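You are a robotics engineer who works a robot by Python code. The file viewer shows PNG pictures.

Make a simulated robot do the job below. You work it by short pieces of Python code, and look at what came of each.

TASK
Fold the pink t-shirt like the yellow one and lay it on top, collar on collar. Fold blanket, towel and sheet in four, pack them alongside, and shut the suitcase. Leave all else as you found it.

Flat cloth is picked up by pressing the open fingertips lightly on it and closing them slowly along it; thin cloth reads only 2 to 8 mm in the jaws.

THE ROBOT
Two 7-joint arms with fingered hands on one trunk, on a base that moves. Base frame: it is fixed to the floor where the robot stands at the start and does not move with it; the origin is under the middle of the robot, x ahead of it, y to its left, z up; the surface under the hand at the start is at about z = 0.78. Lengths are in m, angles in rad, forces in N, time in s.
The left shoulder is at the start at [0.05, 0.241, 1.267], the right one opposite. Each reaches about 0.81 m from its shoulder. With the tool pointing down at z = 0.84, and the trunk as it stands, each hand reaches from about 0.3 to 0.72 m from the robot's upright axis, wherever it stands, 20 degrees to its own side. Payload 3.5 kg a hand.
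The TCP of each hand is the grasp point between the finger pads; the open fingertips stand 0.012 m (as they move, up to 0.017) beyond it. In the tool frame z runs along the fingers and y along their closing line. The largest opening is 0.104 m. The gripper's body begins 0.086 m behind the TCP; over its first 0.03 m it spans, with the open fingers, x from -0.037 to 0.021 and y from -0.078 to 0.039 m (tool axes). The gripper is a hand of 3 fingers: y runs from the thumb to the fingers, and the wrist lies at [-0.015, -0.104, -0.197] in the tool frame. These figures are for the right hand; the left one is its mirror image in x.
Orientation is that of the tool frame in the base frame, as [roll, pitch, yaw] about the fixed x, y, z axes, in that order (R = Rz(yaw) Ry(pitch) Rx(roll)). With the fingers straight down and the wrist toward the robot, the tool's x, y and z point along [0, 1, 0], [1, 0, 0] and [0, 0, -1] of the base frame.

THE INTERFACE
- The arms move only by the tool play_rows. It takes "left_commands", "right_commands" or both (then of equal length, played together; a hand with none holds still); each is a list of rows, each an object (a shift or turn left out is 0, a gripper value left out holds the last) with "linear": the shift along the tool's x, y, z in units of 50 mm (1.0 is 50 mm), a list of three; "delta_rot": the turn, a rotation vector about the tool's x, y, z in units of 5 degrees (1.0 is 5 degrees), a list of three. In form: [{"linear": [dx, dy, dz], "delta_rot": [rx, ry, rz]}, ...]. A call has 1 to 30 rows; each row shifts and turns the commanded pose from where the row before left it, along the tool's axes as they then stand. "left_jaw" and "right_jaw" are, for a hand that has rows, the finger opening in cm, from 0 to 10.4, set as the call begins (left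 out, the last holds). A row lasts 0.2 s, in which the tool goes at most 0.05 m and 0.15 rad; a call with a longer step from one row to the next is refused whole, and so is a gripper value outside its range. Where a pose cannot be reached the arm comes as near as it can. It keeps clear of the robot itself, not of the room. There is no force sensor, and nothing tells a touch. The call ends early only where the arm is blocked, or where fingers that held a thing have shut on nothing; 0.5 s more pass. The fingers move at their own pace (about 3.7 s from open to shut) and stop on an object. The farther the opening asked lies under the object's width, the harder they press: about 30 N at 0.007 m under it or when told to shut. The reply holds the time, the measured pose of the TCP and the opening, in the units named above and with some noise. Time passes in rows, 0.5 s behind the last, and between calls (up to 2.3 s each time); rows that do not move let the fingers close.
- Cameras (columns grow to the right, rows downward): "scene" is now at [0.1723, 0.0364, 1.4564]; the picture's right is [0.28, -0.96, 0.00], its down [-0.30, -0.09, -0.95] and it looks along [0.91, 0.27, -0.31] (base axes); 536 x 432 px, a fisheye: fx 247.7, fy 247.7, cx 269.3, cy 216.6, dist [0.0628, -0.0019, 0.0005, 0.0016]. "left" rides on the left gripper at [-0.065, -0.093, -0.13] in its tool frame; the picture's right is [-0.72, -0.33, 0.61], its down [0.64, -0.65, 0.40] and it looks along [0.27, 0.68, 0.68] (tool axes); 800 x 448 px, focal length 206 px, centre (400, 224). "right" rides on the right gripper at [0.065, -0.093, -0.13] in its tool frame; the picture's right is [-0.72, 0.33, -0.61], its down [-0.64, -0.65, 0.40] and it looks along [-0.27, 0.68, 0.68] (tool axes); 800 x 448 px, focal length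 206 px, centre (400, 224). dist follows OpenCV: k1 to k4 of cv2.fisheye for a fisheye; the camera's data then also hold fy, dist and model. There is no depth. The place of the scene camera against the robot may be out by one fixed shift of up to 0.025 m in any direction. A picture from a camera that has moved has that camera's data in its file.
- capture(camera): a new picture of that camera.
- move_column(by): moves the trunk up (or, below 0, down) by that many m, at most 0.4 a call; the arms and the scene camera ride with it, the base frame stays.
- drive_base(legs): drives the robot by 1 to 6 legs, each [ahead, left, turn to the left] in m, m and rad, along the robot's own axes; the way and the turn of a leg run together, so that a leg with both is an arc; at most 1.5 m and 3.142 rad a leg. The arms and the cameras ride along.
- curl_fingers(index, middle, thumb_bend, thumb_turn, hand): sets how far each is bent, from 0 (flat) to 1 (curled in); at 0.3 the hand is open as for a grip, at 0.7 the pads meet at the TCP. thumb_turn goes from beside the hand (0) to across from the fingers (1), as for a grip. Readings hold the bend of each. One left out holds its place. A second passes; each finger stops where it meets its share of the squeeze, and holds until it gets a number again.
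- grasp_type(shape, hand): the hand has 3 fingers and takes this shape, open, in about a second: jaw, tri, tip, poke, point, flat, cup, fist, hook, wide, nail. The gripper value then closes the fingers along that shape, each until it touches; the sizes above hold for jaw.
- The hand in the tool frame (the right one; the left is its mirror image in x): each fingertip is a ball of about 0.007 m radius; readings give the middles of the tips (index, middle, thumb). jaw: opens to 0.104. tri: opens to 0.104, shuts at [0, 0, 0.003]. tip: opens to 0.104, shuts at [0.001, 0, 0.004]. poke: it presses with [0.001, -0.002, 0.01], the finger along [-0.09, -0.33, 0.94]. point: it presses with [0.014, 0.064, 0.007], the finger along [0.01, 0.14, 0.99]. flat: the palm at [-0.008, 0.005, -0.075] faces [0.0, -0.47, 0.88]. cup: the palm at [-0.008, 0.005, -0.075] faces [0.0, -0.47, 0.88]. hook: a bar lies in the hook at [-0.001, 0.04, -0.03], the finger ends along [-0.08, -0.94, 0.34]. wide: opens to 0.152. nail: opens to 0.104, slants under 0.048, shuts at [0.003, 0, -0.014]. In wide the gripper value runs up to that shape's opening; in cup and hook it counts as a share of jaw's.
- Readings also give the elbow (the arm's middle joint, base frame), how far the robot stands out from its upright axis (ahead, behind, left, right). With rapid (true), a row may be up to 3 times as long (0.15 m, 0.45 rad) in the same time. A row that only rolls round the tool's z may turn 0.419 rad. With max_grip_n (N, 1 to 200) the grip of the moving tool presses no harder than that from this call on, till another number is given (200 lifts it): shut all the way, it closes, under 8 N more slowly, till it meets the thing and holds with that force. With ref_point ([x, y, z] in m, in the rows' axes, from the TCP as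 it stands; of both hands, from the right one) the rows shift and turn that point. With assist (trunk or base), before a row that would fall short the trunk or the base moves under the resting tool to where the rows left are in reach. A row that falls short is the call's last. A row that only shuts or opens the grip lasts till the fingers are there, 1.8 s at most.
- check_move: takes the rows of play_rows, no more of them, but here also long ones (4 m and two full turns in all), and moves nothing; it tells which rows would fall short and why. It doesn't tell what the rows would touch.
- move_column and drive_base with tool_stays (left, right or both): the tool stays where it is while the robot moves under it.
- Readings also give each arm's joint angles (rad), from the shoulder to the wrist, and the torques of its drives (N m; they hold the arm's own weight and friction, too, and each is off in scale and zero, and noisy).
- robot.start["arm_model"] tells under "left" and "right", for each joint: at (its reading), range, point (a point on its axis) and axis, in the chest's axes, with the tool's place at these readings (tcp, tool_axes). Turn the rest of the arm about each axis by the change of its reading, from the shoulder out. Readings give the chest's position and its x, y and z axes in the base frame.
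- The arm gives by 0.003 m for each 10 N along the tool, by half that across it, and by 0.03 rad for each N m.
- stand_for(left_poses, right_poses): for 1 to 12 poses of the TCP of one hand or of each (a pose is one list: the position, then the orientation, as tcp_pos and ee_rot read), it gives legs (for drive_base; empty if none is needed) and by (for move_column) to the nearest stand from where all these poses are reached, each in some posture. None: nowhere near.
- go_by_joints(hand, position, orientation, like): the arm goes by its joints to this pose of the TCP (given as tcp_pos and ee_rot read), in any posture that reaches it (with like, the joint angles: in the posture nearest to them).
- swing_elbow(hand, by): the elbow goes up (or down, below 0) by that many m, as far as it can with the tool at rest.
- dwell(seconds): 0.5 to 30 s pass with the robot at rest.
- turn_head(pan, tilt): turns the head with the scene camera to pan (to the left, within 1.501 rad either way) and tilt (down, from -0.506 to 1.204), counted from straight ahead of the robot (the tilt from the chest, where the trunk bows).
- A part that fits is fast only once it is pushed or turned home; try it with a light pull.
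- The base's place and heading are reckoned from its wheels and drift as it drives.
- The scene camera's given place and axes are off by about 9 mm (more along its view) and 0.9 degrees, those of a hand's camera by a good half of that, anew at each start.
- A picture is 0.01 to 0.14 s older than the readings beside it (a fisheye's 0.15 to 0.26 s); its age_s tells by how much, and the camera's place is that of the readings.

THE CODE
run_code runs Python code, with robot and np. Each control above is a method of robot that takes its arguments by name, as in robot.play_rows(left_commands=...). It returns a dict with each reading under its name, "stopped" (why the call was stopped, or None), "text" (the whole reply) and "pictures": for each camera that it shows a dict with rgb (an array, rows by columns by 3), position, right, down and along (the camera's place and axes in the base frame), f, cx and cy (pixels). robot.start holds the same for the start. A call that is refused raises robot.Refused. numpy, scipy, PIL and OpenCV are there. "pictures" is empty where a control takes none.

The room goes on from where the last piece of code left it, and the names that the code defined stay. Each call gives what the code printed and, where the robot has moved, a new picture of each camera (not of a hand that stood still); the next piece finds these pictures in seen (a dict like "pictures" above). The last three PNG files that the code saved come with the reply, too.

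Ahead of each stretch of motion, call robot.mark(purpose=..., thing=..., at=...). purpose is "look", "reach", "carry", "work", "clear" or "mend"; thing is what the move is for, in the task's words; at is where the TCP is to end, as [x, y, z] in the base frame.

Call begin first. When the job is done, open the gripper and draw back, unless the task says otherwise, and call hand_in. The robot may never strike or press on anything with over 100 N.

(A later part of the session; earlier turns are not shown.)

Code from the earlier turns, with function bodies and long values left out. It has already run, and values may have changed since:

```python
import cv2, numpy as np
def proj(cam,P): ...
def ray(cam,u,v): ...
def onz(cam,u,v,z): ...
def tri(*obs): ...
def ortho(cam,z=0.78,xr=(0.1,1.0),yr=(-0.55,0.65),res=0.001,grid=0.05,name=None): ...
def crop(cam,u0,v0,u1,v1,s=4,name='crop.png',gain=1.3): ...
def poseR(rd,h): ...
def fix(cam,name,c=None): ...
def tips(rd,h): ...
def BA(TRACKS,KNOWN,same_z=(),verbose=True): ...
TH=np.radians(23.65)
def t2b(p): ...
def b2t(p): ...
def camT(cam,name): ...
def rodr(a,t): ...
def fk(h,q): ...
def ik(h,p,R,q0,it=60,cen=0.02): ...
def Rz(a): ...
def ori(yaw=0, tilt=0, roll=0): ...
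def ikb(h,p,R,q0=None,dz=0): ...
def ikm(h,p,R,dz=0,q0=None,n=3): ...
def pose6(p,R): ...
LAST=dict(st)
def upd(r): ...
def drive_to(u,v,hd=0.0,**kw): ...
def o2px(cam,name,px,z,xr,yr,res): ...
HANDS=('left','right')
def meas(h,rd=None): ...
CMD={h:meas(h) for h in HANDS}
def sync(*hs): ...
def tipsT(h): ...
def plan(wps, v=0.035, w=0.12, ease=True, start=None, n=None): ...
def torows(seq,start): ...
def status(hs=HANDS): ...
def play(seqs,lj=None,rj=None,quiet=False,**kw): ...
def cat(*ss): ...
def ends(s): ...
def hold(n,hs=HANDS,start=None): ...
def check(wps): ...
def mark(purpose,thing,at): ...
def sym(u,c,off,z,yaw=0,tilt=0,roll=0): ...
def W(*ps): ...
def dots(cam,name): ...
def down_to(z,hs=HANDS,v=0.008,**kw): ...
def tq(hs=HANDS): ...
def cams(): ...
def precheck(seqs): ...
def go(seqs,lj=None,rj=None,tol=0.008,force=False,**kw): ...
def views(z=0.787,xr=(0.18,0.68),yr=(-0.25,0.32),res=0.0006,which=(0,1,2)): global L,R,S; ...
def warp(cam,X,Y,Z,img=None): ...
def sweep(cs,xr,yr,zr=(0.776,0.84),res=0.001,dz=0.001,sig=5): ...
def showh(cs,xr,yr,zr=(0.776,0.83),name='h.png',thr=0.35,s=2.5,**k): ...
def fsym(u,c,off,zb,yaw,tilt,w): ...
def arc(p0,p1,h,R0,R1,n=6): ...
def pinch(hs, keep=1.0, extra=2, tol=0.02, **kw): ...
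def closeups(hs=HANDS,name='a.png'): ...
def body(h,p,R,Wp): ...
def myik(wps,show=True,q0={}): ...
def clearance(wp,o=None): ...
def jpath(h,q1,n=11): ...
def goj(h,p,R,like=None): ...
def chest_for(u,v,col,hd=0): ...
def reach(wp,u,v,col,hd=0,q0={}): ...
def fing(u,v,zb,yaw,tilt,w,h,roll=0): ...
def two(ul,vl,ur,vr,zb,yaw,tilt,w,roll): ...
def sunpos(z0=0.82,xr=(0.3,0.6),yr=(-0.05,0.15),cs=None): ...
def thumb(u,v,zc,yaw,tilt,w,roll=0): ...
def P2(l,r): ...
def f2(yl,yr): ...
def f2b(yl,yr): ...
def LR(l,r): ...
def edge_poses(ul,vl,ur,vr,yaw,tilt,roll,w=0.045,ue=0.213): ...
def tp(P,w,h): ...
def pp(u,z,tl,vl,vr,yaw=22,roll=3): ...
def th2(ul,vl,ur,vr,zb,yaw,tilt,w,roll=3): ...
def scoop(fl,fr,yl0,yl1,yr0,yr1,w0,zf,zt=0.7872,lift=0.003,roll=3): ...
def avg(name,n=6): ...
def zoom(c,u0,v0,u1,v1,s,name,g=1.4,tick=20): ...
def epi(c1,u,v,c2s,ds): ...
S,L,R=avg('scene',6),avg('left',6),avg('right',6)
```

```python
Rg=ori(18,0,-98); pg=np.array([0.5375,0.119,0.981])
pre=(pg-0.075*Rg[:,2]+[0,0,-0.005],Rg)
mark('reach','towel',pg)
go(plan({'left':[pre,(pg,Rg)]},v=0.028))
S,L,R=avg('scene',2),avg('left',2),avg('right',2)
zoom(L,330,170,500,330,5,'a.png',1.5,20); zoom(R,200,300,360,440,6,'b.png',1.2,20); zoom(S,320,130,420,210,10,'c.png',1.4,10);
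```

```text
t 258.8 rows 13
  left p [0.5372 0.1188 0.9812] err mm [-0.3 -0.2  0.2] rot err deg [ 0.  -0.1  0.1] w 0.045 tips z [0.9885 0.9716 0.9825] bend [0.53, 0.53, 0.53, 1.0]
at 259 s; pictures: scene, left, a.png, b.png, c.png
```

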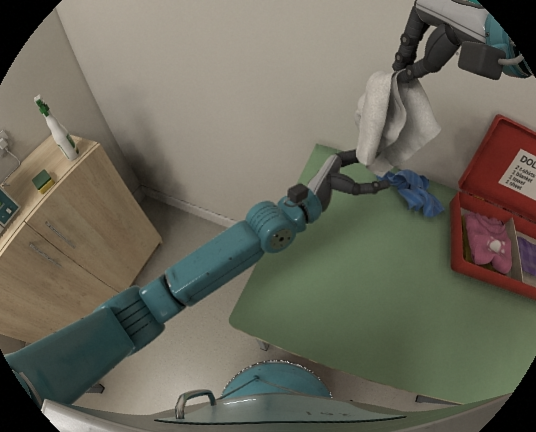

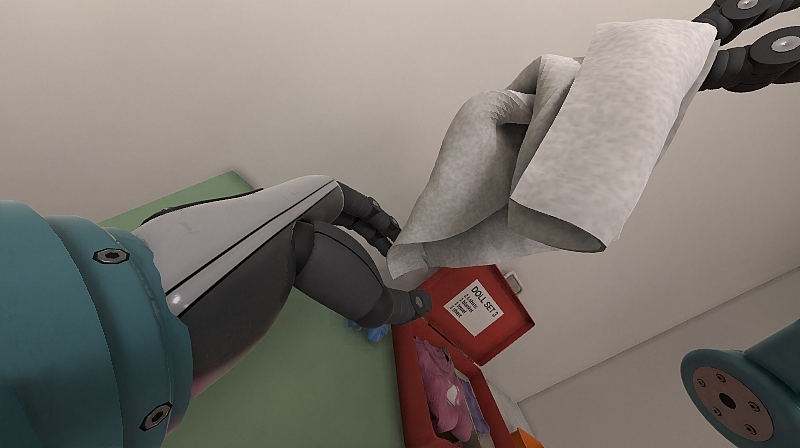

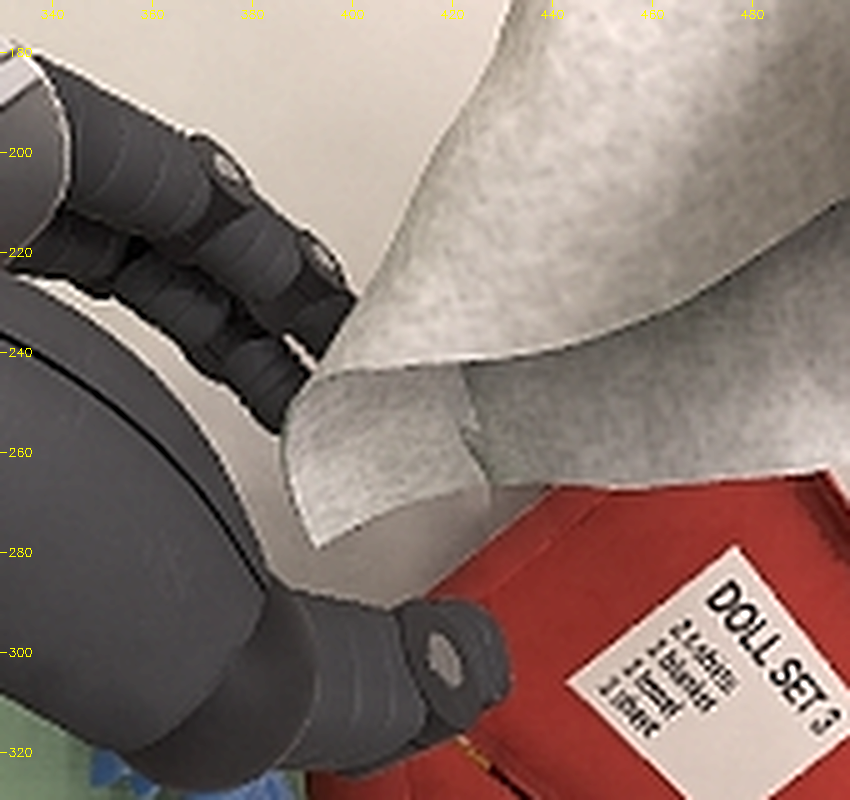

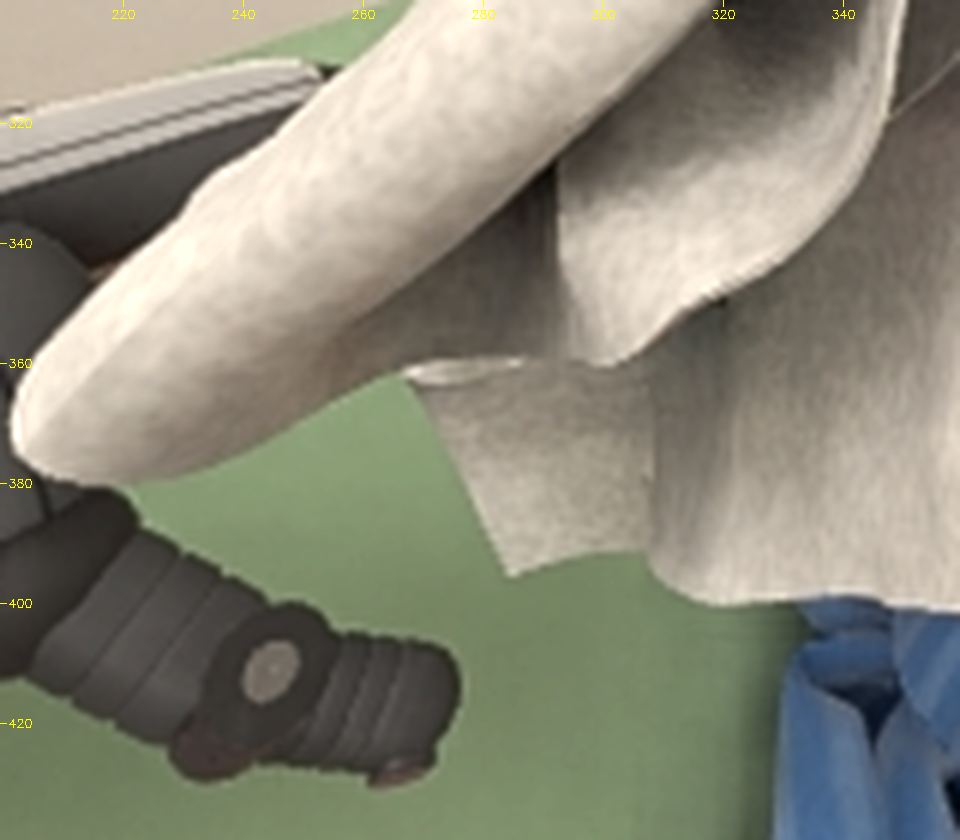

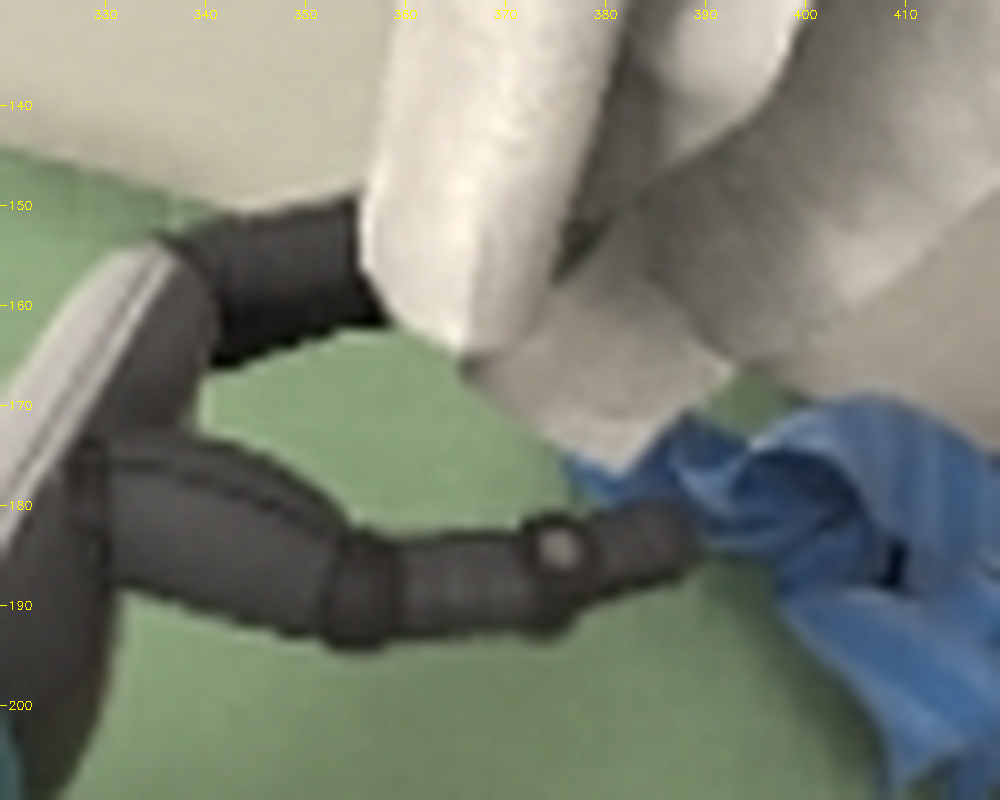

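```python
C_,e=tri((L,393,279),(R,285,395)); print(C_,e, tri((L,427,266),(R,307,392)))
p=C_+[0.0,0.005,0.0175]; print(p-pg)
if np.linalg.norm(p-pg)>0.012: raise SystemExit
s=plan({'left':[(p,Rg)]},n=3); s=cat(s,hold(8,['left'],ends(s)))
go(s,lj=0,max_grip_n=15); print(LAST['left_fingertips'])
S,L,R=avg('scene',2),avg('left',2),avg('right',2)
zoom(L,330,170,500,330,5,'a.png',1.5,20); zoom(R,200,300,360,440,6,'b.png',1.2,20);
```

```text
[0.54185709 0.11032179 0.96277843] [0.0001, 0.0001] (array([0.54358167, 0.09847008, 0.99267448]), [0.0008, 0.0008])
[ 0.00435709 -0.00367821 -0.00072157]
t 261.5 rows 11
  left p [0.5415 0.1149 0.9803] err mm [-0.4 -0.4  0. ] rot err deg [ 0.  -0.1  0.1] w 0.0 tips z [0.9865 0.97   0.9811] bend [0.69, 0.71, 0.7, 1.0]
[[-0.0057, 0.0043, 0.0039], [0.0109, 0.0004, 0.0037], [-0.0003, -0.0091, 0.0034]]
at 262 s; pictures: scene, left, a.png, b.png
```

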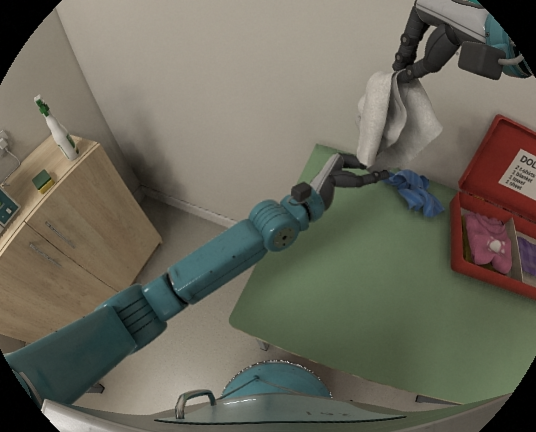

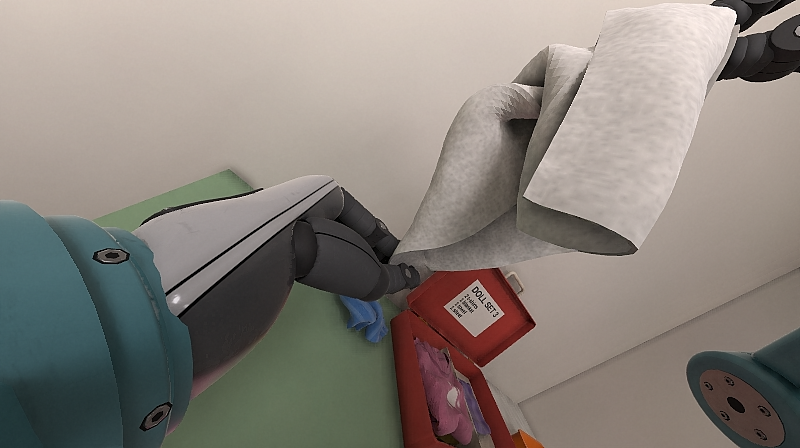

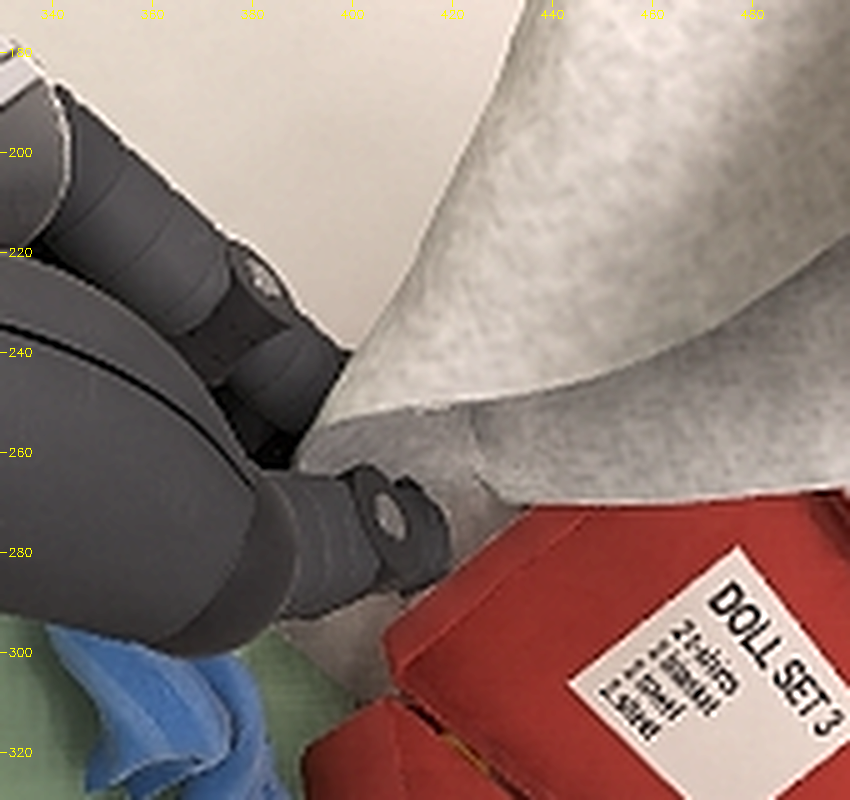

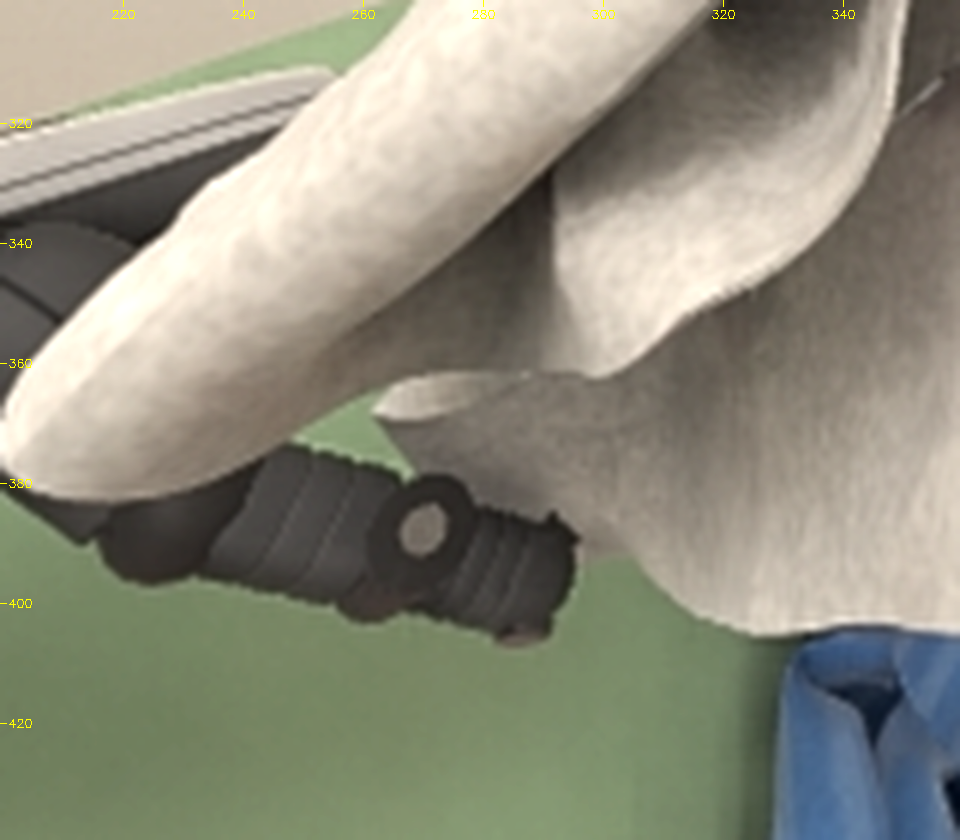

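```python
K1=LR(([0.515,0.19,1.01],ori(18,5,-75)),([0.535,0.085,1.16],ori(28,25,10)))
K2=LR(([0.495,0.225,1.09],ori(16,14,-48)),([0.545,0.05,1.115],ori(26,18,22)))
K3=LR(([0.49,0.19,1.165],ori(14,22,-25)),([0.545,0.04,1.05],ori(24,10,35)))
K4=LR(([0.49,0.19,1.18],ori(14,24,-20)),([0.555,-0.06,1.0],ori(24,5,60)))
clearance(W(K1,K2,K3,K4))
mark('work','towel',K4['left'][0])
go(plan(W(K1,K2,K3),v=0.03))
print(LAST['left_fingertips'])
s=cat(hold(4),plan(W(K4),v=0.03))
go(s,rj=4.5)
print(LAST['left_fingertips'])
S,L,R=avg('scene',4),avg('left',3),avg('right',3)
zoom(S,270,30,430,230,5,'a.png',1.3);
```

```text
clear [0.148 0.141 0.156 0.241] 44 44 44 50 | ik err 0.0 | margin [0.14 0.22 0.31 0.15]
t 265.4 rows 14
  left p [0.4894 0.1885 1.164 ] err mm [-0.6 -1.5 -1. ] rot err deg [ 0.1 -0.1 -0. ] w 0.0 tips z [1.1632 1.1565 1.1567] bend [0.69, 0.72, 0.7, 1.0]
  right p [0.5445 0.0401 1.0507] err mm [-0.5  0.1  0.7] rot err deg [ 0.2 -0.1  0.2] w 0.0 tips z [1.0518 1.0404 1.0456] bend [0.7, 0.71, 0.7, 1.0]
[[-0.0042, 0.0032, 0.0043], [0.0099, -0.002, 0.0034], [0.002, -0.0097, 0.0034]]
t 269.1 rows 10
  left p [0.4896 0.1895 1.1798] err mm [-0.4 -0.5 -0.2] rot err deg [-0.3  0.1 -0.2] w 0.0 tips z [1.1787 1.1729 1.1723] bend [0.69, 0.72, 0.7, 1.0]
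  right p [ 0.5553 -0.0603  1.    ] err mm [ 0.3 -0.3  0. ] rot err deg [-0.1 -0.2  0.1] w 0.0428 tips z [1.0061 0.9908 0.9957] bend [0.52, 0.53, 0.54, 1.0]
[[-0.0042, 0.0032, 0.0043], [0.0099, -0.002, 0.0034], [0.002, -0.0097, 0.0034]]
at 270 s; pictures: scene, right, left, a.png
```

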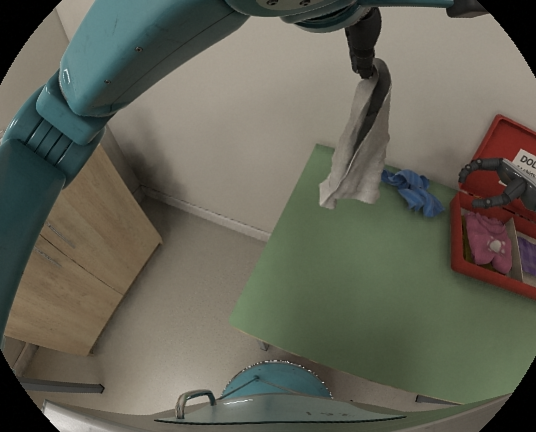

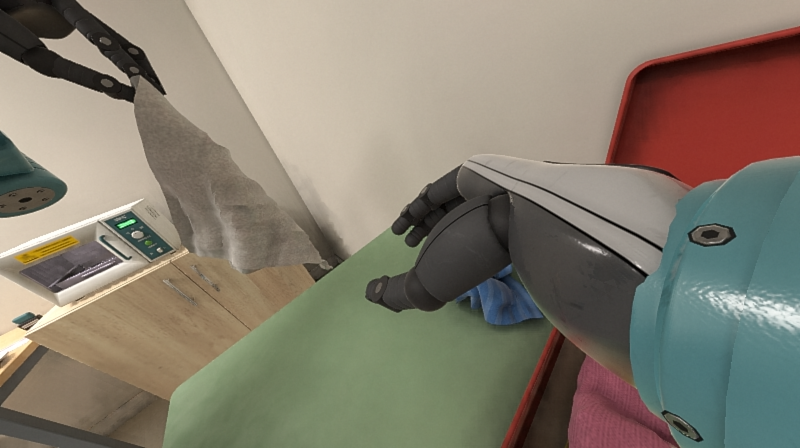

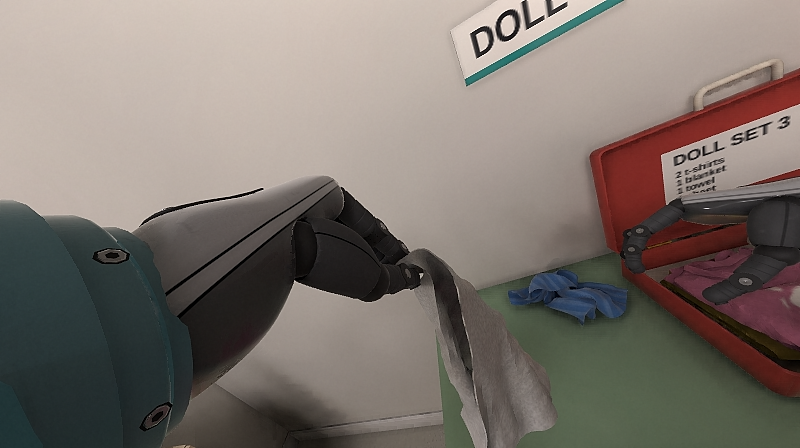

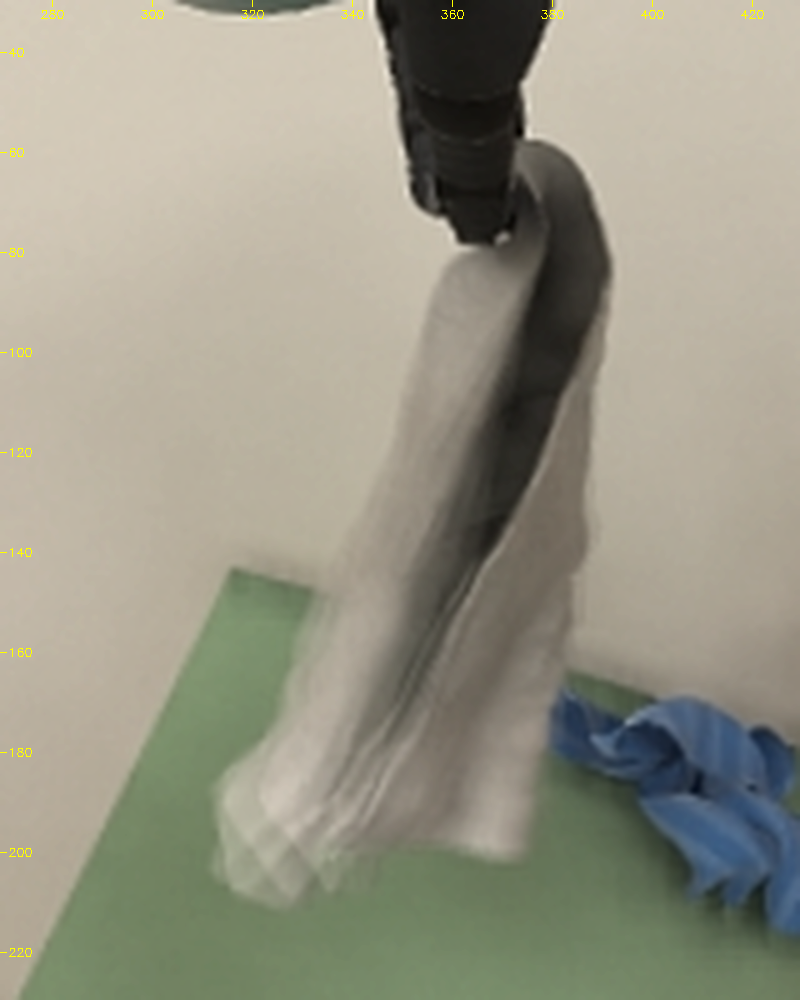

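```python
S,L,R=avg('scene',6),avg('left',4),avg('right',4)
zoom(S,300,50,410,225,6,'a.png',1.3,10); zoom(R,120,60,350,300,4,'b.png',1.5); zoom(L,380,230,580,448,4,'c.png',1.6);
print(S['position'],R['position'],L['position'])
```

```text
[0.16948788 0.180986   1.28441989] [ 0.4907982  -0.17443494  1.1045313 ] [0.35379453 0.13880699 1.27426392]
at 274 s; pictures: a.png, b.png, c.png
```

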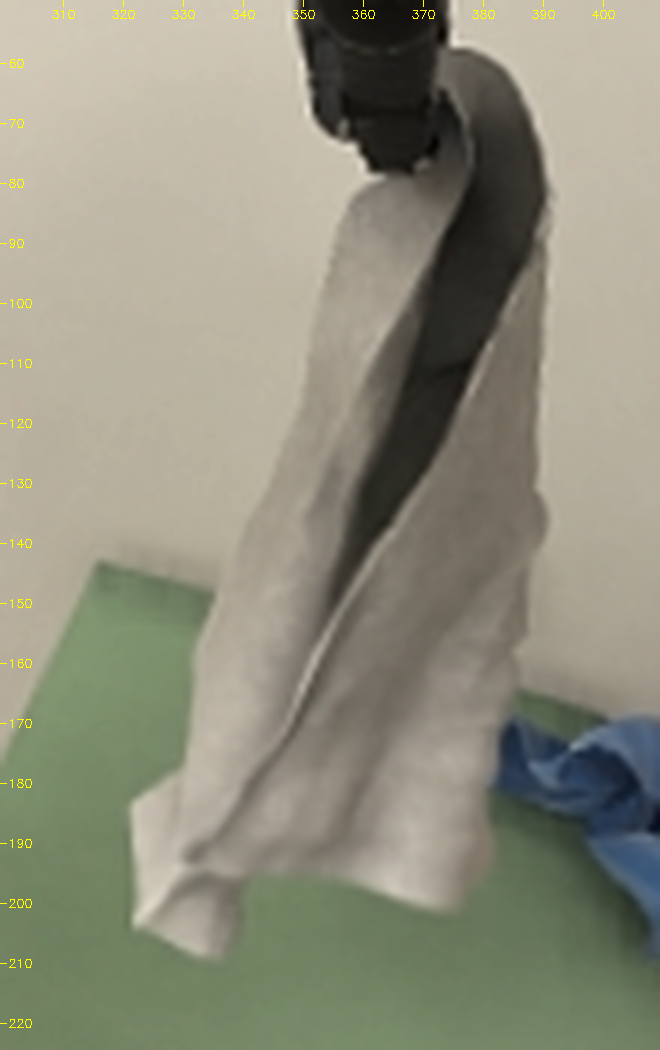

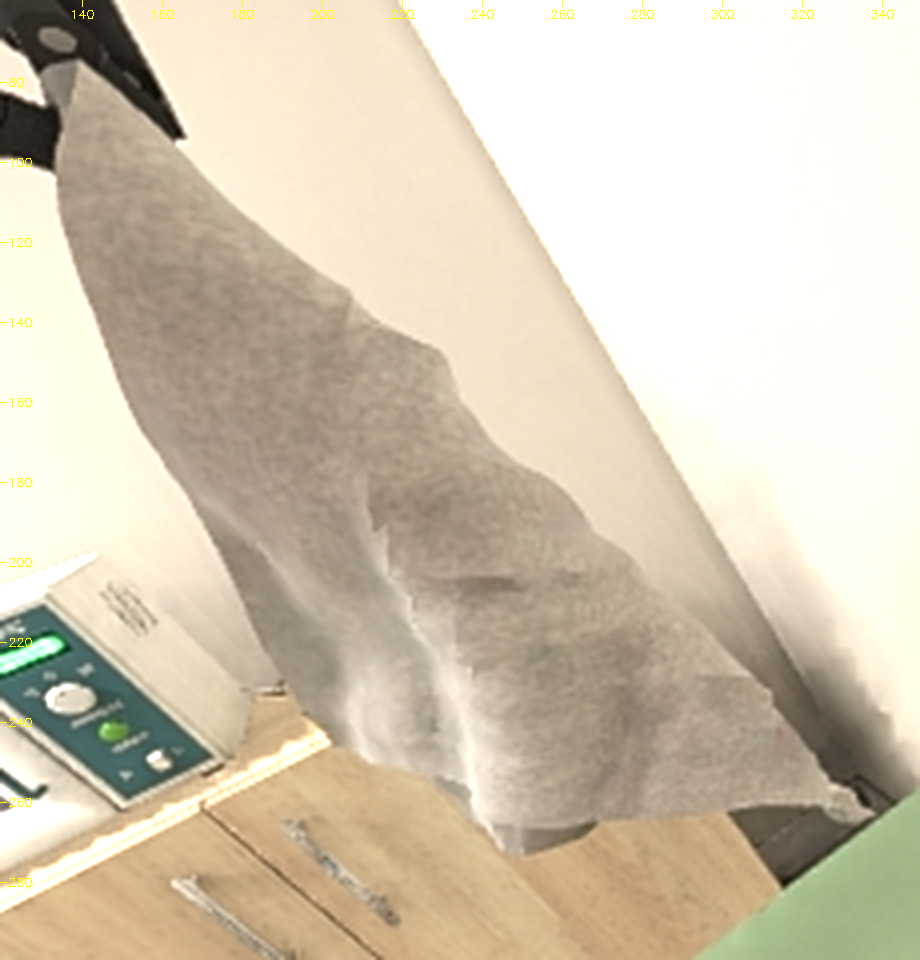

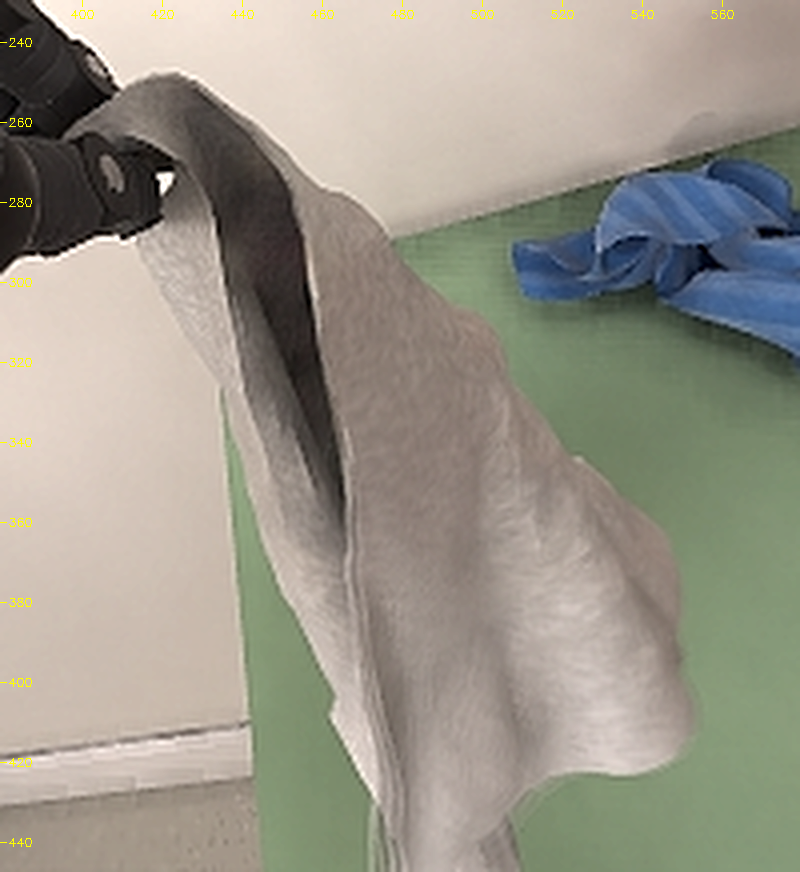

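```python
S,L,R=cams()
zoom(S,310,150,390,220,12,'a.png',1.3,10); zoom(R,170,180,345,290,6,'b.png',1.5,10); zoom(L,440,370,560,448,8,'c.png',1.6,10);
print('E'); epi(S,331,193,[R,L],np.arange(0.36,0.50,0.015))
print('fold'); epi(S,374,201,[R,L],np.arange(0.38,0.50,0.015))
print('low'); epi(R,338,263,[S,L],np.arange(0.40,0.52,0.015))
```

```text
E
   0.36 [0.411 0.195 1.018] [array([185.6, 249.4]), array([481.9, 478.4])]
   0.375 [0.421 0.196 1.006] [array([201.1, 251. ]), array([481.5, 464.6])]
   0.39 [0.431 0.196 0.995] [array([215.5, 252.4]), array([481. , 452.7])]
   0.405 [0.441 0.197 0.984] [array([228.8, 253.7]), array([480.7, 442.4])]
   0.42 [0.451 0.197 0.973] [array([241.2, 255. ]), array([480.4, 433.3])]
   0.435 [0.461 0.198 0.962] [array([252.7, 256.2]), array([480.1, 425.3])]
   0.45 [0.471 0.198 0.951] [array([263.5, 257.2]), array([479.9, 418.2])]
   0.465 [0.481 0.199 0.94 ] [array([273.6, 258.3]), array([479.6, 411.9])]
   0.48 [0.491 0.2   0.929] [array([283.1, 259.2]), array([479.5, 406.1])]
   0.495 [0.501 0.2   0.918] [array([292. , 260.1]), array([479.3, 400.9])]
fold
   0.38 [0.428 0.131 1.011] [array([205.1, 261.9]), array([556.8, 442.6])]
   0.395 [0.438 0.129 1.   ] [array([221.9, 263.6]), array([553.7, 430.9])]
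   0.41 [0.449 0.127 0.989] [array([237.6, 265.2]), array([551.1, 420.8])]
   0.425 [0.459 0.125 0.978] [array([252.2, 266.7]), array([548.8, 411.9])]
   0.44 [0.469 0.123 0.967] [array([265.8, 268.1]), array([546.7, 404. ])]
   0.455 [0.479 0.121 0.957] [array([278.5, 269.4]), array([544.9, 397.1])]
   0.47 [0.49  0.119 0.946] [array([290.4, 270.6]), array([543.3, 390.8])]
   0.485 [0.5   0.117 0.935] [array([301.6, 271.7]), array([541.9, 385.2])]
low
   0.4 [0.557 0.153 0.885] [array([355. , 191.6]), array([504.1, 364.5])]
   0.415 [0.559 0.165 0.876] [array([349. , 191.5]), array([497.2, 367.1])]
   0.43 [0.562 0.178 0.868] [array([343.3, 191.5]), array([490.6, 369.6])]
   0.445 [0.564 0.19  0.86 ] [array([337.6, 191.5]), array([484.3, 371.9])]
   0.46 [0.567 0.202 0.852] [array([332.2, 191.5]), array([478.4, 374.1])]
   0.475 [0.569 0.214 0.843] [array([326.9, 191.5]), array([472.6, 376.3])]
   0.49 [0.572 0.227 0.835] [array([321.8, 191.5]), array([467.2, 378.3])]
   0.505 [0.574 0.239 0.827] [array([316.8, 191.5]), array([462. , 380.3])]
at 274 s; pictures: a.png, b.png, c.png
```

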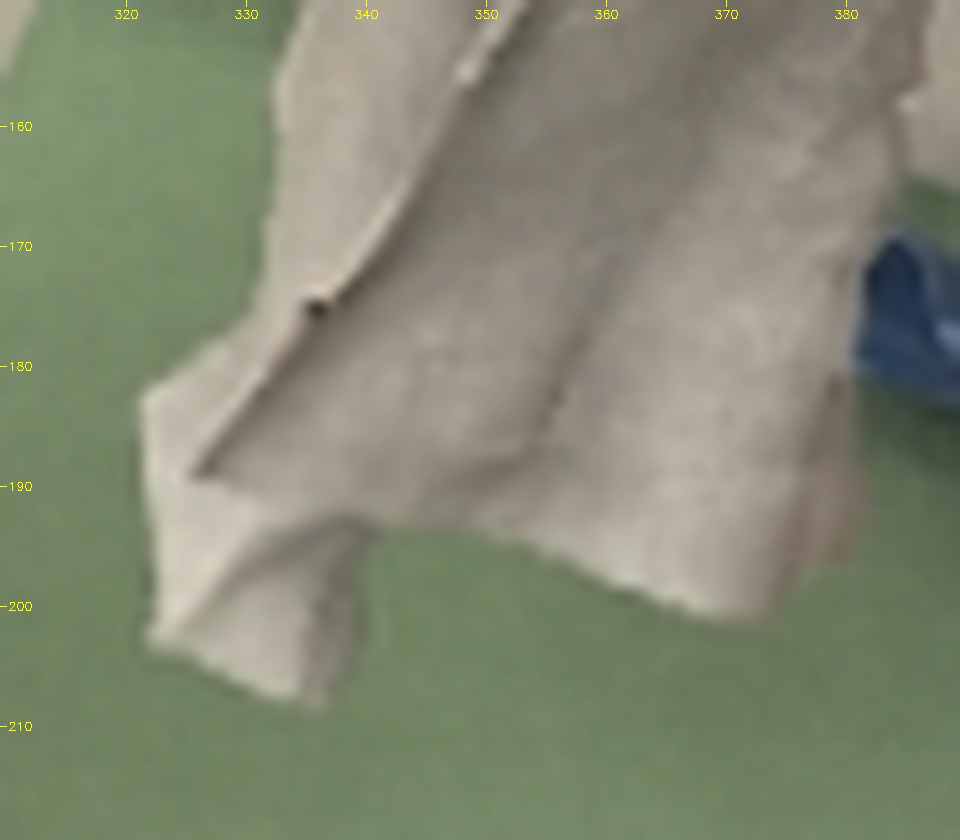

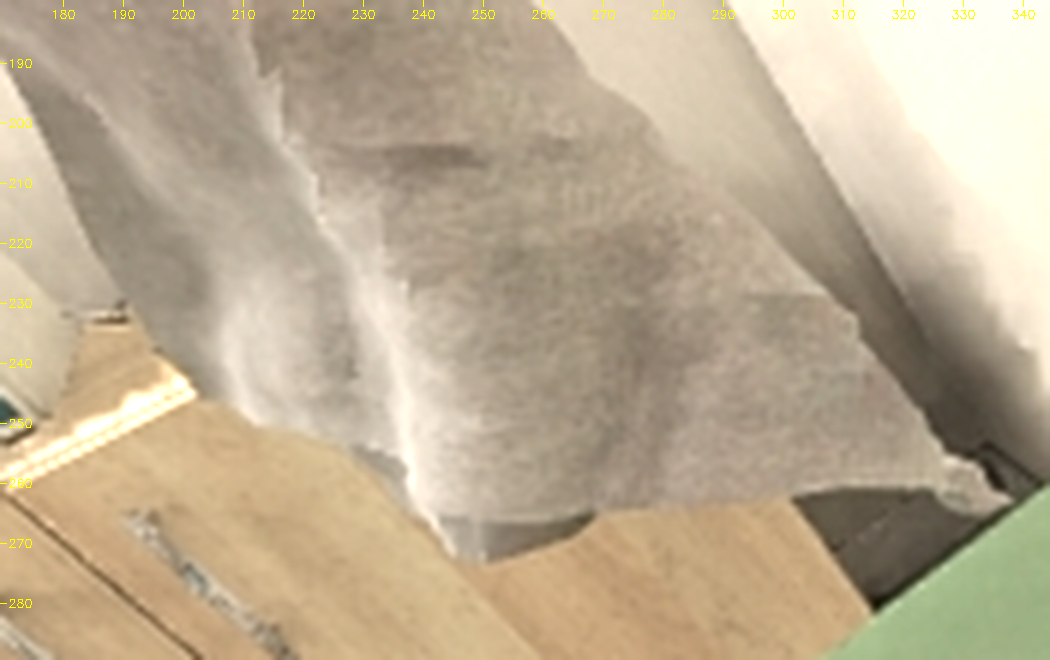

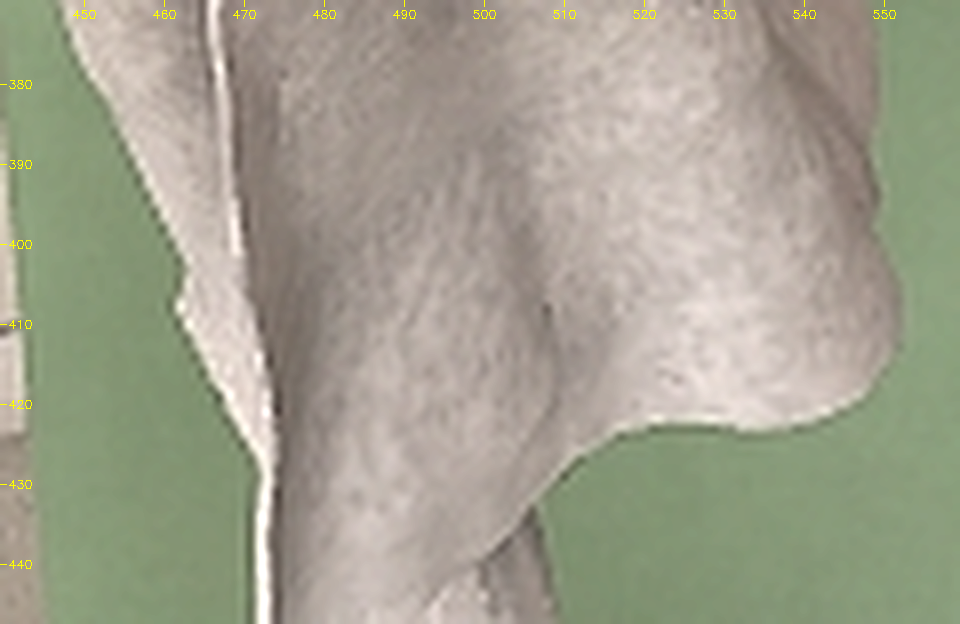

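```python
E_=tri((S,326,189),(R,206,247)); print(E_)
for pl,yl in (([0.52,0.20,1.11],70),([0.54,0.22,1.11],85),([0.52,0.15,1.11],70),([0.55,0.25,1.11],70)):
  for rr in (-90,-70):
    d=yl-14; off=Rz(d)@np.array([-0.064,0.013,-0.175]); pe=np.array(pl)+off; Rr=ori(17+d,0,rr)
    Lp=(pl,ori(yl,20,-20))
    Ws=[LR(([0.50,0.19,1.15],ori(42,22,-20)),([0.47,0.0,0.97],ori(40,5,0))),LR(Lp,(pe-0.07*Rr[:,2],Rr)),LR(Lp,(pe+0.012*Rr[:,2],Rr)),
        LR(([0.53,0.17,1.09],ori(0,10,-10)),([0.40,0.14,1.0],ori(80,0,-45))),LR(([0.52,0.12,1.07],ori(-80,0,0)),([0.335,0.12,1.07],ori(85,0,0)))]
    print(pl,yl,rr,pe.round(3)); o=myik(W(*Ws),show=False); clearance(W(*Ws),o); print('   ',[[round(a[2],2) for a in o[h]] for h in HANDS], o['right'][2][0].round(2),o['right'][2][3][3].round(2),o['left'][2][3][3].round(2))
print(robot.start['arm_model']['right']['range'])
```

```text
(array([0.42609911, 0.20469236, 1.00577337]), [0.0, 0.0])
[0.52, 0.2, 1.11] 70 -90 [0.473 0.154 0.935]
clear [0.129 0.176 0.151 0.092 0.026] 53 44 44 53 50 | ik err 0.474 | margin [0.02 0.02 0.02 0.02 0.02]
    [[np.float64(0.32), np.float64(0.02), np.float64(0.02), np.float64(0.45), np.float64(0.13)], [np.float64(0.02), np.float64(0.29), np.float64(0.29), np.float64(0.02), np.float64(0.02)]] [ 0.62  0.54 -1.36  2.22 -0.99 -1.52 -0.19] [ 0.33 -0.16  0.92] [0.24 0.31 1.31]
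[0.52, 0.2, 1.11] 70 -70 [0.473 0.154 0.935]
clear [0.129 0.154 0.134 0.092 0.026] 53 44 43 53 50 | ik err 0.472 | margin [0.02 0.02 0.02 0.02 0.02]
    [[np.float64(0.32), np.float64(0.02), np.float64(0.02), np.float64(0.45), np.float64(0.13)], [np.float64(0.02), np.float64(0.07), np.float64(0.14), np.float64(0.02), np.float64(0.02)]] [ 0.41  0.42 -0.97  2.37 -0.66 -1.46 -0.38] [ 0.29 -0.15  0.89] [0.24 0.31 1.31]
[0.54, 0.22, 1.11] 85 -90 [0.507 0.164 0.935]
clear [0.129 0.176 0.151 0.048 0.063] 53 44 44 51 53 | ik err 0.108 | margin [0.02 0.02 0.02 0.02 0.02]
    [[np.float64(0.32), np.float64(0.02), np.float64(0.02), np.float64(0.45), np.float64(0.13)], [np.float64(0.02), np.float64(0.16), np.float64(0.28), np.float64(0.02), np.float64(0.02)]] [ 1.15  0.75 -1.83  2.24 -0.79 -1.43  0.21] [ 0.42 -0.18  1.03] [0.25 0.32 1.29]
[0.54, 0.22, 1.11] 85 -70 [0.507 0.164 0.935]
clear [0.129 0.154 0.134 0.047 0.063] 53 44 43 51 53 | ik err 0.108 | margin [0.02 0.02 0.02 0.02 0.02]
    [[np.float64(0.32), np.float64(0.02), np.float64(0.02), np.float64(0.45), np.float64(0.13)], [np.float64(0.02), np.float64(0.02), np.float64(0.15), np.float64(0.02), np.float64(0.02)]] [ 1.2   0.81 -1.66  2.36 -0.33 -1.34  0.22] [ 0.42 -0.2   1.05] [0.25 0.32 1.29]
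[0.52, 0.15, 1.11] 70 -90 [0.473 0.104 0.935]
clear [0.129 0.164 0.151 0.076 0.063] 53 20 44 51 53 | ik err 0.093 | margin [0.02 0.02 0.02 0.02 0.02]
    [[np.float64(0.32), np.float64(0.02), np.float64(0.02), np.float64(0.45), np.float64(0.13)], [np.float64(0.02), np.float64(0.16), np.float64(0.17), np.float64(0.02), np.float64(0.02)]] [ 0.59  0.72 -1.38  2.34 -1.02 -1.52 -0.11] [ 0.33 -0.21  0.94] [0.25 0.32 1.3 ]
[0.52, 0.15, 1.11] 70 -70 [0.473 0.104 0.935]
clear [0.129 0.154 0.134 0.092 0.026] 53 44 43 53 50 | ik err 0.473 | margin [0.02 0.02 0.02 0.02 0.02]
    [[np.float64(0.32), np.float64(0.02), np.float64(0.02), np.float64(0.45), np.float64(0.13)], [np.float64(0.02), np.float64(0.02), np.float64(0.02), np.float64(0.02), np.float64(0.02)]] [ 0.36  0.62 -0.94  2.49 -0.62 -1.44 -0.3 ] [ 0.29 -0.21  0.91] [0.25 0.32 1.3 ]
[0.55, 0.25, 1.11] 70 -90 [0.503 0.204 0.935]
clear [0.129 0.176 0.151 0.092 0.063] 53 44 44 53 53 | ik err 0.082 | margin [0.02 0.12 0.12 0.02 0.02]
    [[np.float64(0.32), np.float64(0.12), np.float64(0.12), np.float64(0.45), np.float64(0.13)], [np.float64(0.02), np.float64(0.34), np.float64(0.47), np.float64(0.02), np.float64(0.02)]] [ 0.75  0.41 -1.37  2.04 -0.89 -1.51 -0.15] [ 0.36 -0.11  0.93] [0.25 0.35 1.29]
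[0.55, 0.25, 1.11] 70 -70 [0.503 0.204 0.935]
clear [0.129 0.149 0.134 0.049 0.063] 53 11 43 51 53 | ik err 0.107 | margin [0.02 0.02 0.12 0.02 0.02]
    [[np.float64(0.32), np.float64(0.12), np.float64(0.12), np.float64(0.45), np.float64(0.13)], [np.float64(0.02), np.float64(0.02), np.float64(0.32), np.float64(0.02), np.float64(0.02)]] [ 1.07  0.47 -1.5   2.17 -0.35 -1.69  0.12] [ 0.42 -0.11  0.99] [0.25 0.35 1.29]
[[-1.15192, 2.96706], [-0.40143, 2.56563], [-2.56563, 2.56563], [0.03491, 2.51327], [-2.86234, 2.86234], [-2.00713, 2.00713], [-3.00197, 3.00197]]
at 274 s; pictures: none, as the robot has not moved
```

```python
def ride(P,b1,b0=None):
    if b0 is None:
        x,y,h=LAST['robot x, y, heading']; b0=(*b2t([x,y])[:2],np.degrees(h-TH))
    Q=Rz(b1[2]-b0[2]); return {h:(Q@(np.array(p)-[b0[0],b0[1],0])+[b1[0],b1[1],0],Q@R_) for h,(p,R_) in P.items()}
def sim(Ws,b,col=-0.1,start=None,q0=None,show=True,v=0.05,w=0.2):
    start=start or ride(CMD,b); s=plan(W(*Ws),start=start,v=v,w=w,ease=False); ch,A=chest_for(b[0],b[1],col,b[2]); o={}
    for h,l in s.items():
        q=np.array((q0 or {}).get(h,LAST[h+'_joint angles'])); o[h]=[]
        for p,R_ in l:
            q,e,mg,pts=ik(h,A.T@(np.array(p)-ch),A.T@R_,q,it=40); o[h].append((q,e,mg,pts@A.T+ch))
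    cl=[]
    if len(s)==2:
        for i in range(len(s['left'])):
            A_,B_=[body(h,*s[h][i],o[h][i][3]) for h in HANDS]
            cl.append((np.linalg.norm(A_[:,None,:3]-B_[None,:,:3],axis=2)-A_[:,None,3]-B_[None,:,3]).min())
    if show:
        for h in o: print('  ',h[0],' '.join('%2d'%min(99,a[2]*100) if a[1]<0.003 else '--' for a in o[h]))
        if cl: print('   c',' '.join('%2d'%(c*100) for c in cl))
    return o,s,cl
b=(-0.15,0.05,0)
print({h:(P[0].round(3)) for h,P in ride(CMD,b).items()})
for pl,yl,tl in (([0.45,0.12,1.11],50,20),([0.45,0.18,1.11],50,20),([0.45,0.12,1.11],40,20),([0.48,0.12,1.11],55,35),([0.48,0.18,1.11],60,35)):
    d=yl-14; off=Rz(d)@np.array([-0.064,0.015,-0.174]); pe=np.array(pl)+off; Rr=ori(17+d,0,-90); Lp=(pl,ori(yl,tl,-20))
    Ws=[LR(([0.42,0.05,1.15],ori(20,22,-20)),([0.38,-0.12,0.97],ori(30,0,-10))),LR(Lp,(pe-0.07*Rr[:,2],Rr)),LR(Lp,(pe+0.012*Rr[:,2],Rr)),
        LR(([0.49,0.09,1.09],ori(-15,10,-10)),([0.36,0.06,1.0],ori(65,0,-45))),LR(([0.50,0.05,1.07],ori(-80,0,0)),([0.315,0.05,1.07],ori(80,0,0)))]
    print(pl,yl,tl,pe.round(3)); sim(Ws,b)
```

```text
{'left': array([ 0.334, -0.055,  1.18 ]), 'right': array([ 0.298, -0.311,  1.   ])}
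[0.45, 0.12, 1.11] 50 20 [0.389 0.095 0.936]
   l 33 33 33 33 33 34 34 34 34 34 34 34 34 34 34 34 46 61 61 62 64 67 72 77 71 61 46 --
   r 27 62 57 53 50 48 46 41 42 43 33 18  8 21 26 37 43 46 44 40 36 32 32 34 34 34 34 34
   c 25 26 23 20 17 14  9  7  8  8  7  8 12 17 16 15 14 14 13 12 10  8  6  5  4  4  5  5
[0.45, 0.18, 1.11] 50 20 [0.389 0.155 0.936]
   l 33 33 33 33 33 34 34 34 34 34 34 34 34 34 34 34 47 62 63 65 67 70 75 75 69 59 44 --
   r 27 61 59 54 50 48 46 42 45 45 26 11  5 --  4 16 26 35 42 41 36 31 31 33 34 34 34 34
   c 25 26 23 20 17 13  9  7  8  8  9 11 15 17 16 15 15 14 13 12 10  8  6  5  4  4  5  5
[0.45, 0.12, 1.11] 40 20 [0.386 0.105 0.936]
   l 33 33 33 33 34 34 34 34 34 34 34 34 34 34 34 34 50 68 79 80 82 81 77 71 61 45 --
   r 27 62 58 54 50 48 47 43 47 41 24  8  4 --  8 21 31 37 36 33 30 30 34 34 34 34 34
   c 25 26 23 20 17 14  9  6  7  7  7  8 15 17 16 15 14 14 13 10  8  6  5  4  4  5  5
[0.48, 0.12, 1.11] 55 35 [0.422 0.089 0.936]
   l 33 33 33 33 34 34 34 34 34 34 34 34 34 34 31 31 37 40 41 42 44 45 49 58 69 70 62 47 --
   r 28 61 56 53 50 48 47 41 41 47 40 29 20 24 31 41 47 52 51 48 45 42 40 40 39 37 35 34 34
   c 25 26 23 20 17 14  9  6  7  6  6  6  8 14 17 15 15 14 13 12 11  9  8  6  5  4  4  5  5
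[0.48, 0.18, 1.11] 60 35 [0.425 0.144 0.936]
   l 33 33 33 34 34 34 34 34 34 34 34 34 34 33 31 31 34 35 37 39 41 43 48 56 67 69 61 46 --
   r 28 62 57 53 50 48 46 41 43 51 35 26 21 19 23 30 38 44 50 53 48 42 37 34 34 34 34 34 34
   c 25 25 23 19 16 13  8  7  7  7  7  9 14 17 17 15 15 14 13 12 11  9  8  6  5  4  4  5  5
at 274 s; pictures: none, as the robot has not moved
```

```python
mark('reach','towel',[0.43,0.10,0.94])
r=drive_to(-0.14,0.06,0,tool_stays='left'); print(r['stopped']); sync(); status()
pl=[0.49,0.15,1.112]; yl=56; d=yl-14; off=Rz(d)@np.array([-0.064,0.015,-0.174]); pe=np.array(pl)+off; Rr=ori(17+d,0,-90); Lp=(pl,ori(yl,28,-20))
print(pe)
Ws=[LR(([0.49,0.17,1.15],ori(35,26,-20)),([0.36,-0.12,0.98],ori(32,0,-15))),LR(Lp,(pe-0.085*Rr[:,2]+[0,-0.01,0.005],Rr))]
x,y,h=LAST['robot x, y, heading']; B0=(*b2t([x,y])[:2],np.degrees(h-TH))
o,s,cl=sim(Ws,B0,start=CMD); print(np.array([p for p,_ in s['right']]).round(3)[::2])
```

```text
base [-0.1391  0.0598] 0.36
None
  left p [0.4879 0.1887 1.1805] err mm [0. 0. 0.] rot err deg [0. 0. 0.] w 0.0 tips z [1.1794 1.1737 1.173 ] bend [0.69, 0.72, 0.7, 1.0]
  right p [ 0.306  -0.303   1.0002] err mm [0. 0. 0.] rot err deg [0. 0. 0.] w 0.0428 tips z [1.0062 0.991  0.9959] bend [0.52, 0.53, 0.54, 1.0]
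[0.43240177 0.11832281 0.938     ]
   l 44 39 35 33 33 33 33 34 34 34 34 34 34 34 34
   r 29 58 51 44 38 34 31 28 25 26 32 32 22 12 26
   c 37 37 37 33 28 23 19 15 13 12 11 10  9 11 18
[[ 0.317 -0.283  0.998]
 [ 0.337 -0.239  0.994]
 [ 0.352 -0.189  0.988]
 [ 0.36  -0.134  0.982]
 [ 0.36  -0.073  0.974]
 [ 0.36  -0.005  0.965]
 [ 0.36   0.071  0.955]
 [ 0.36   0.152  0.943]]
at 278 s; pictures: scene, right
```

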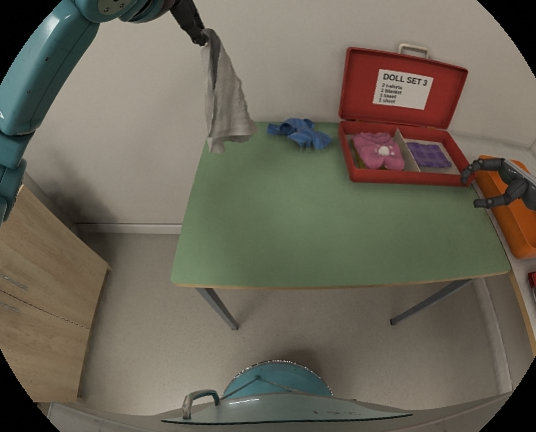

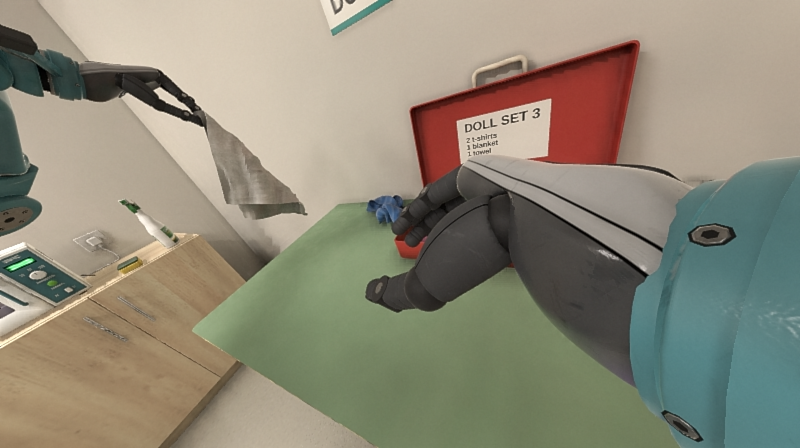

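```python
go(plan(W(*Ws),v=0.035,w=0.125),rj=3.8)
S,L,R=cams()
print([proj(c,pe).round(0) for c in (S,L,R)])
u,v=proj(S,pe).astype(int); zoom(S,u-45,v-70,u+60,v+40,9,'a.png',1.3,10)
u,v=proj(R,pe).astype(int); zoom(R,u-130,max(0,v-130),u+110,min(448,v+110),4,'b.png',1.4);
```

```text
t 285.5 rows 25
  left p [0.4906 0.15   1.1117] err mm [ 0.6  0.  -0.3] rot err deg [ 0.   0.2 -0.1] w 0.0 tips z [1.1109 1.1063 1.1037] bend [0.69, 0.73, 0.7, 1.0]
  right p [0.3596 0.1523 0.9432] err mm [0.1 0.2 0.2] rot err deg [-0.1  0.1 -0.3] w 0.0389 tips z [0.9373 0.9541 0.9439] bend [0.55, 0.55, 0.55, 1.0]
[array([251., 159.]), array([477., 477.]), array([350., 268.])]
at 286 s; pictures: scene, right, left, a.png, b.png
```

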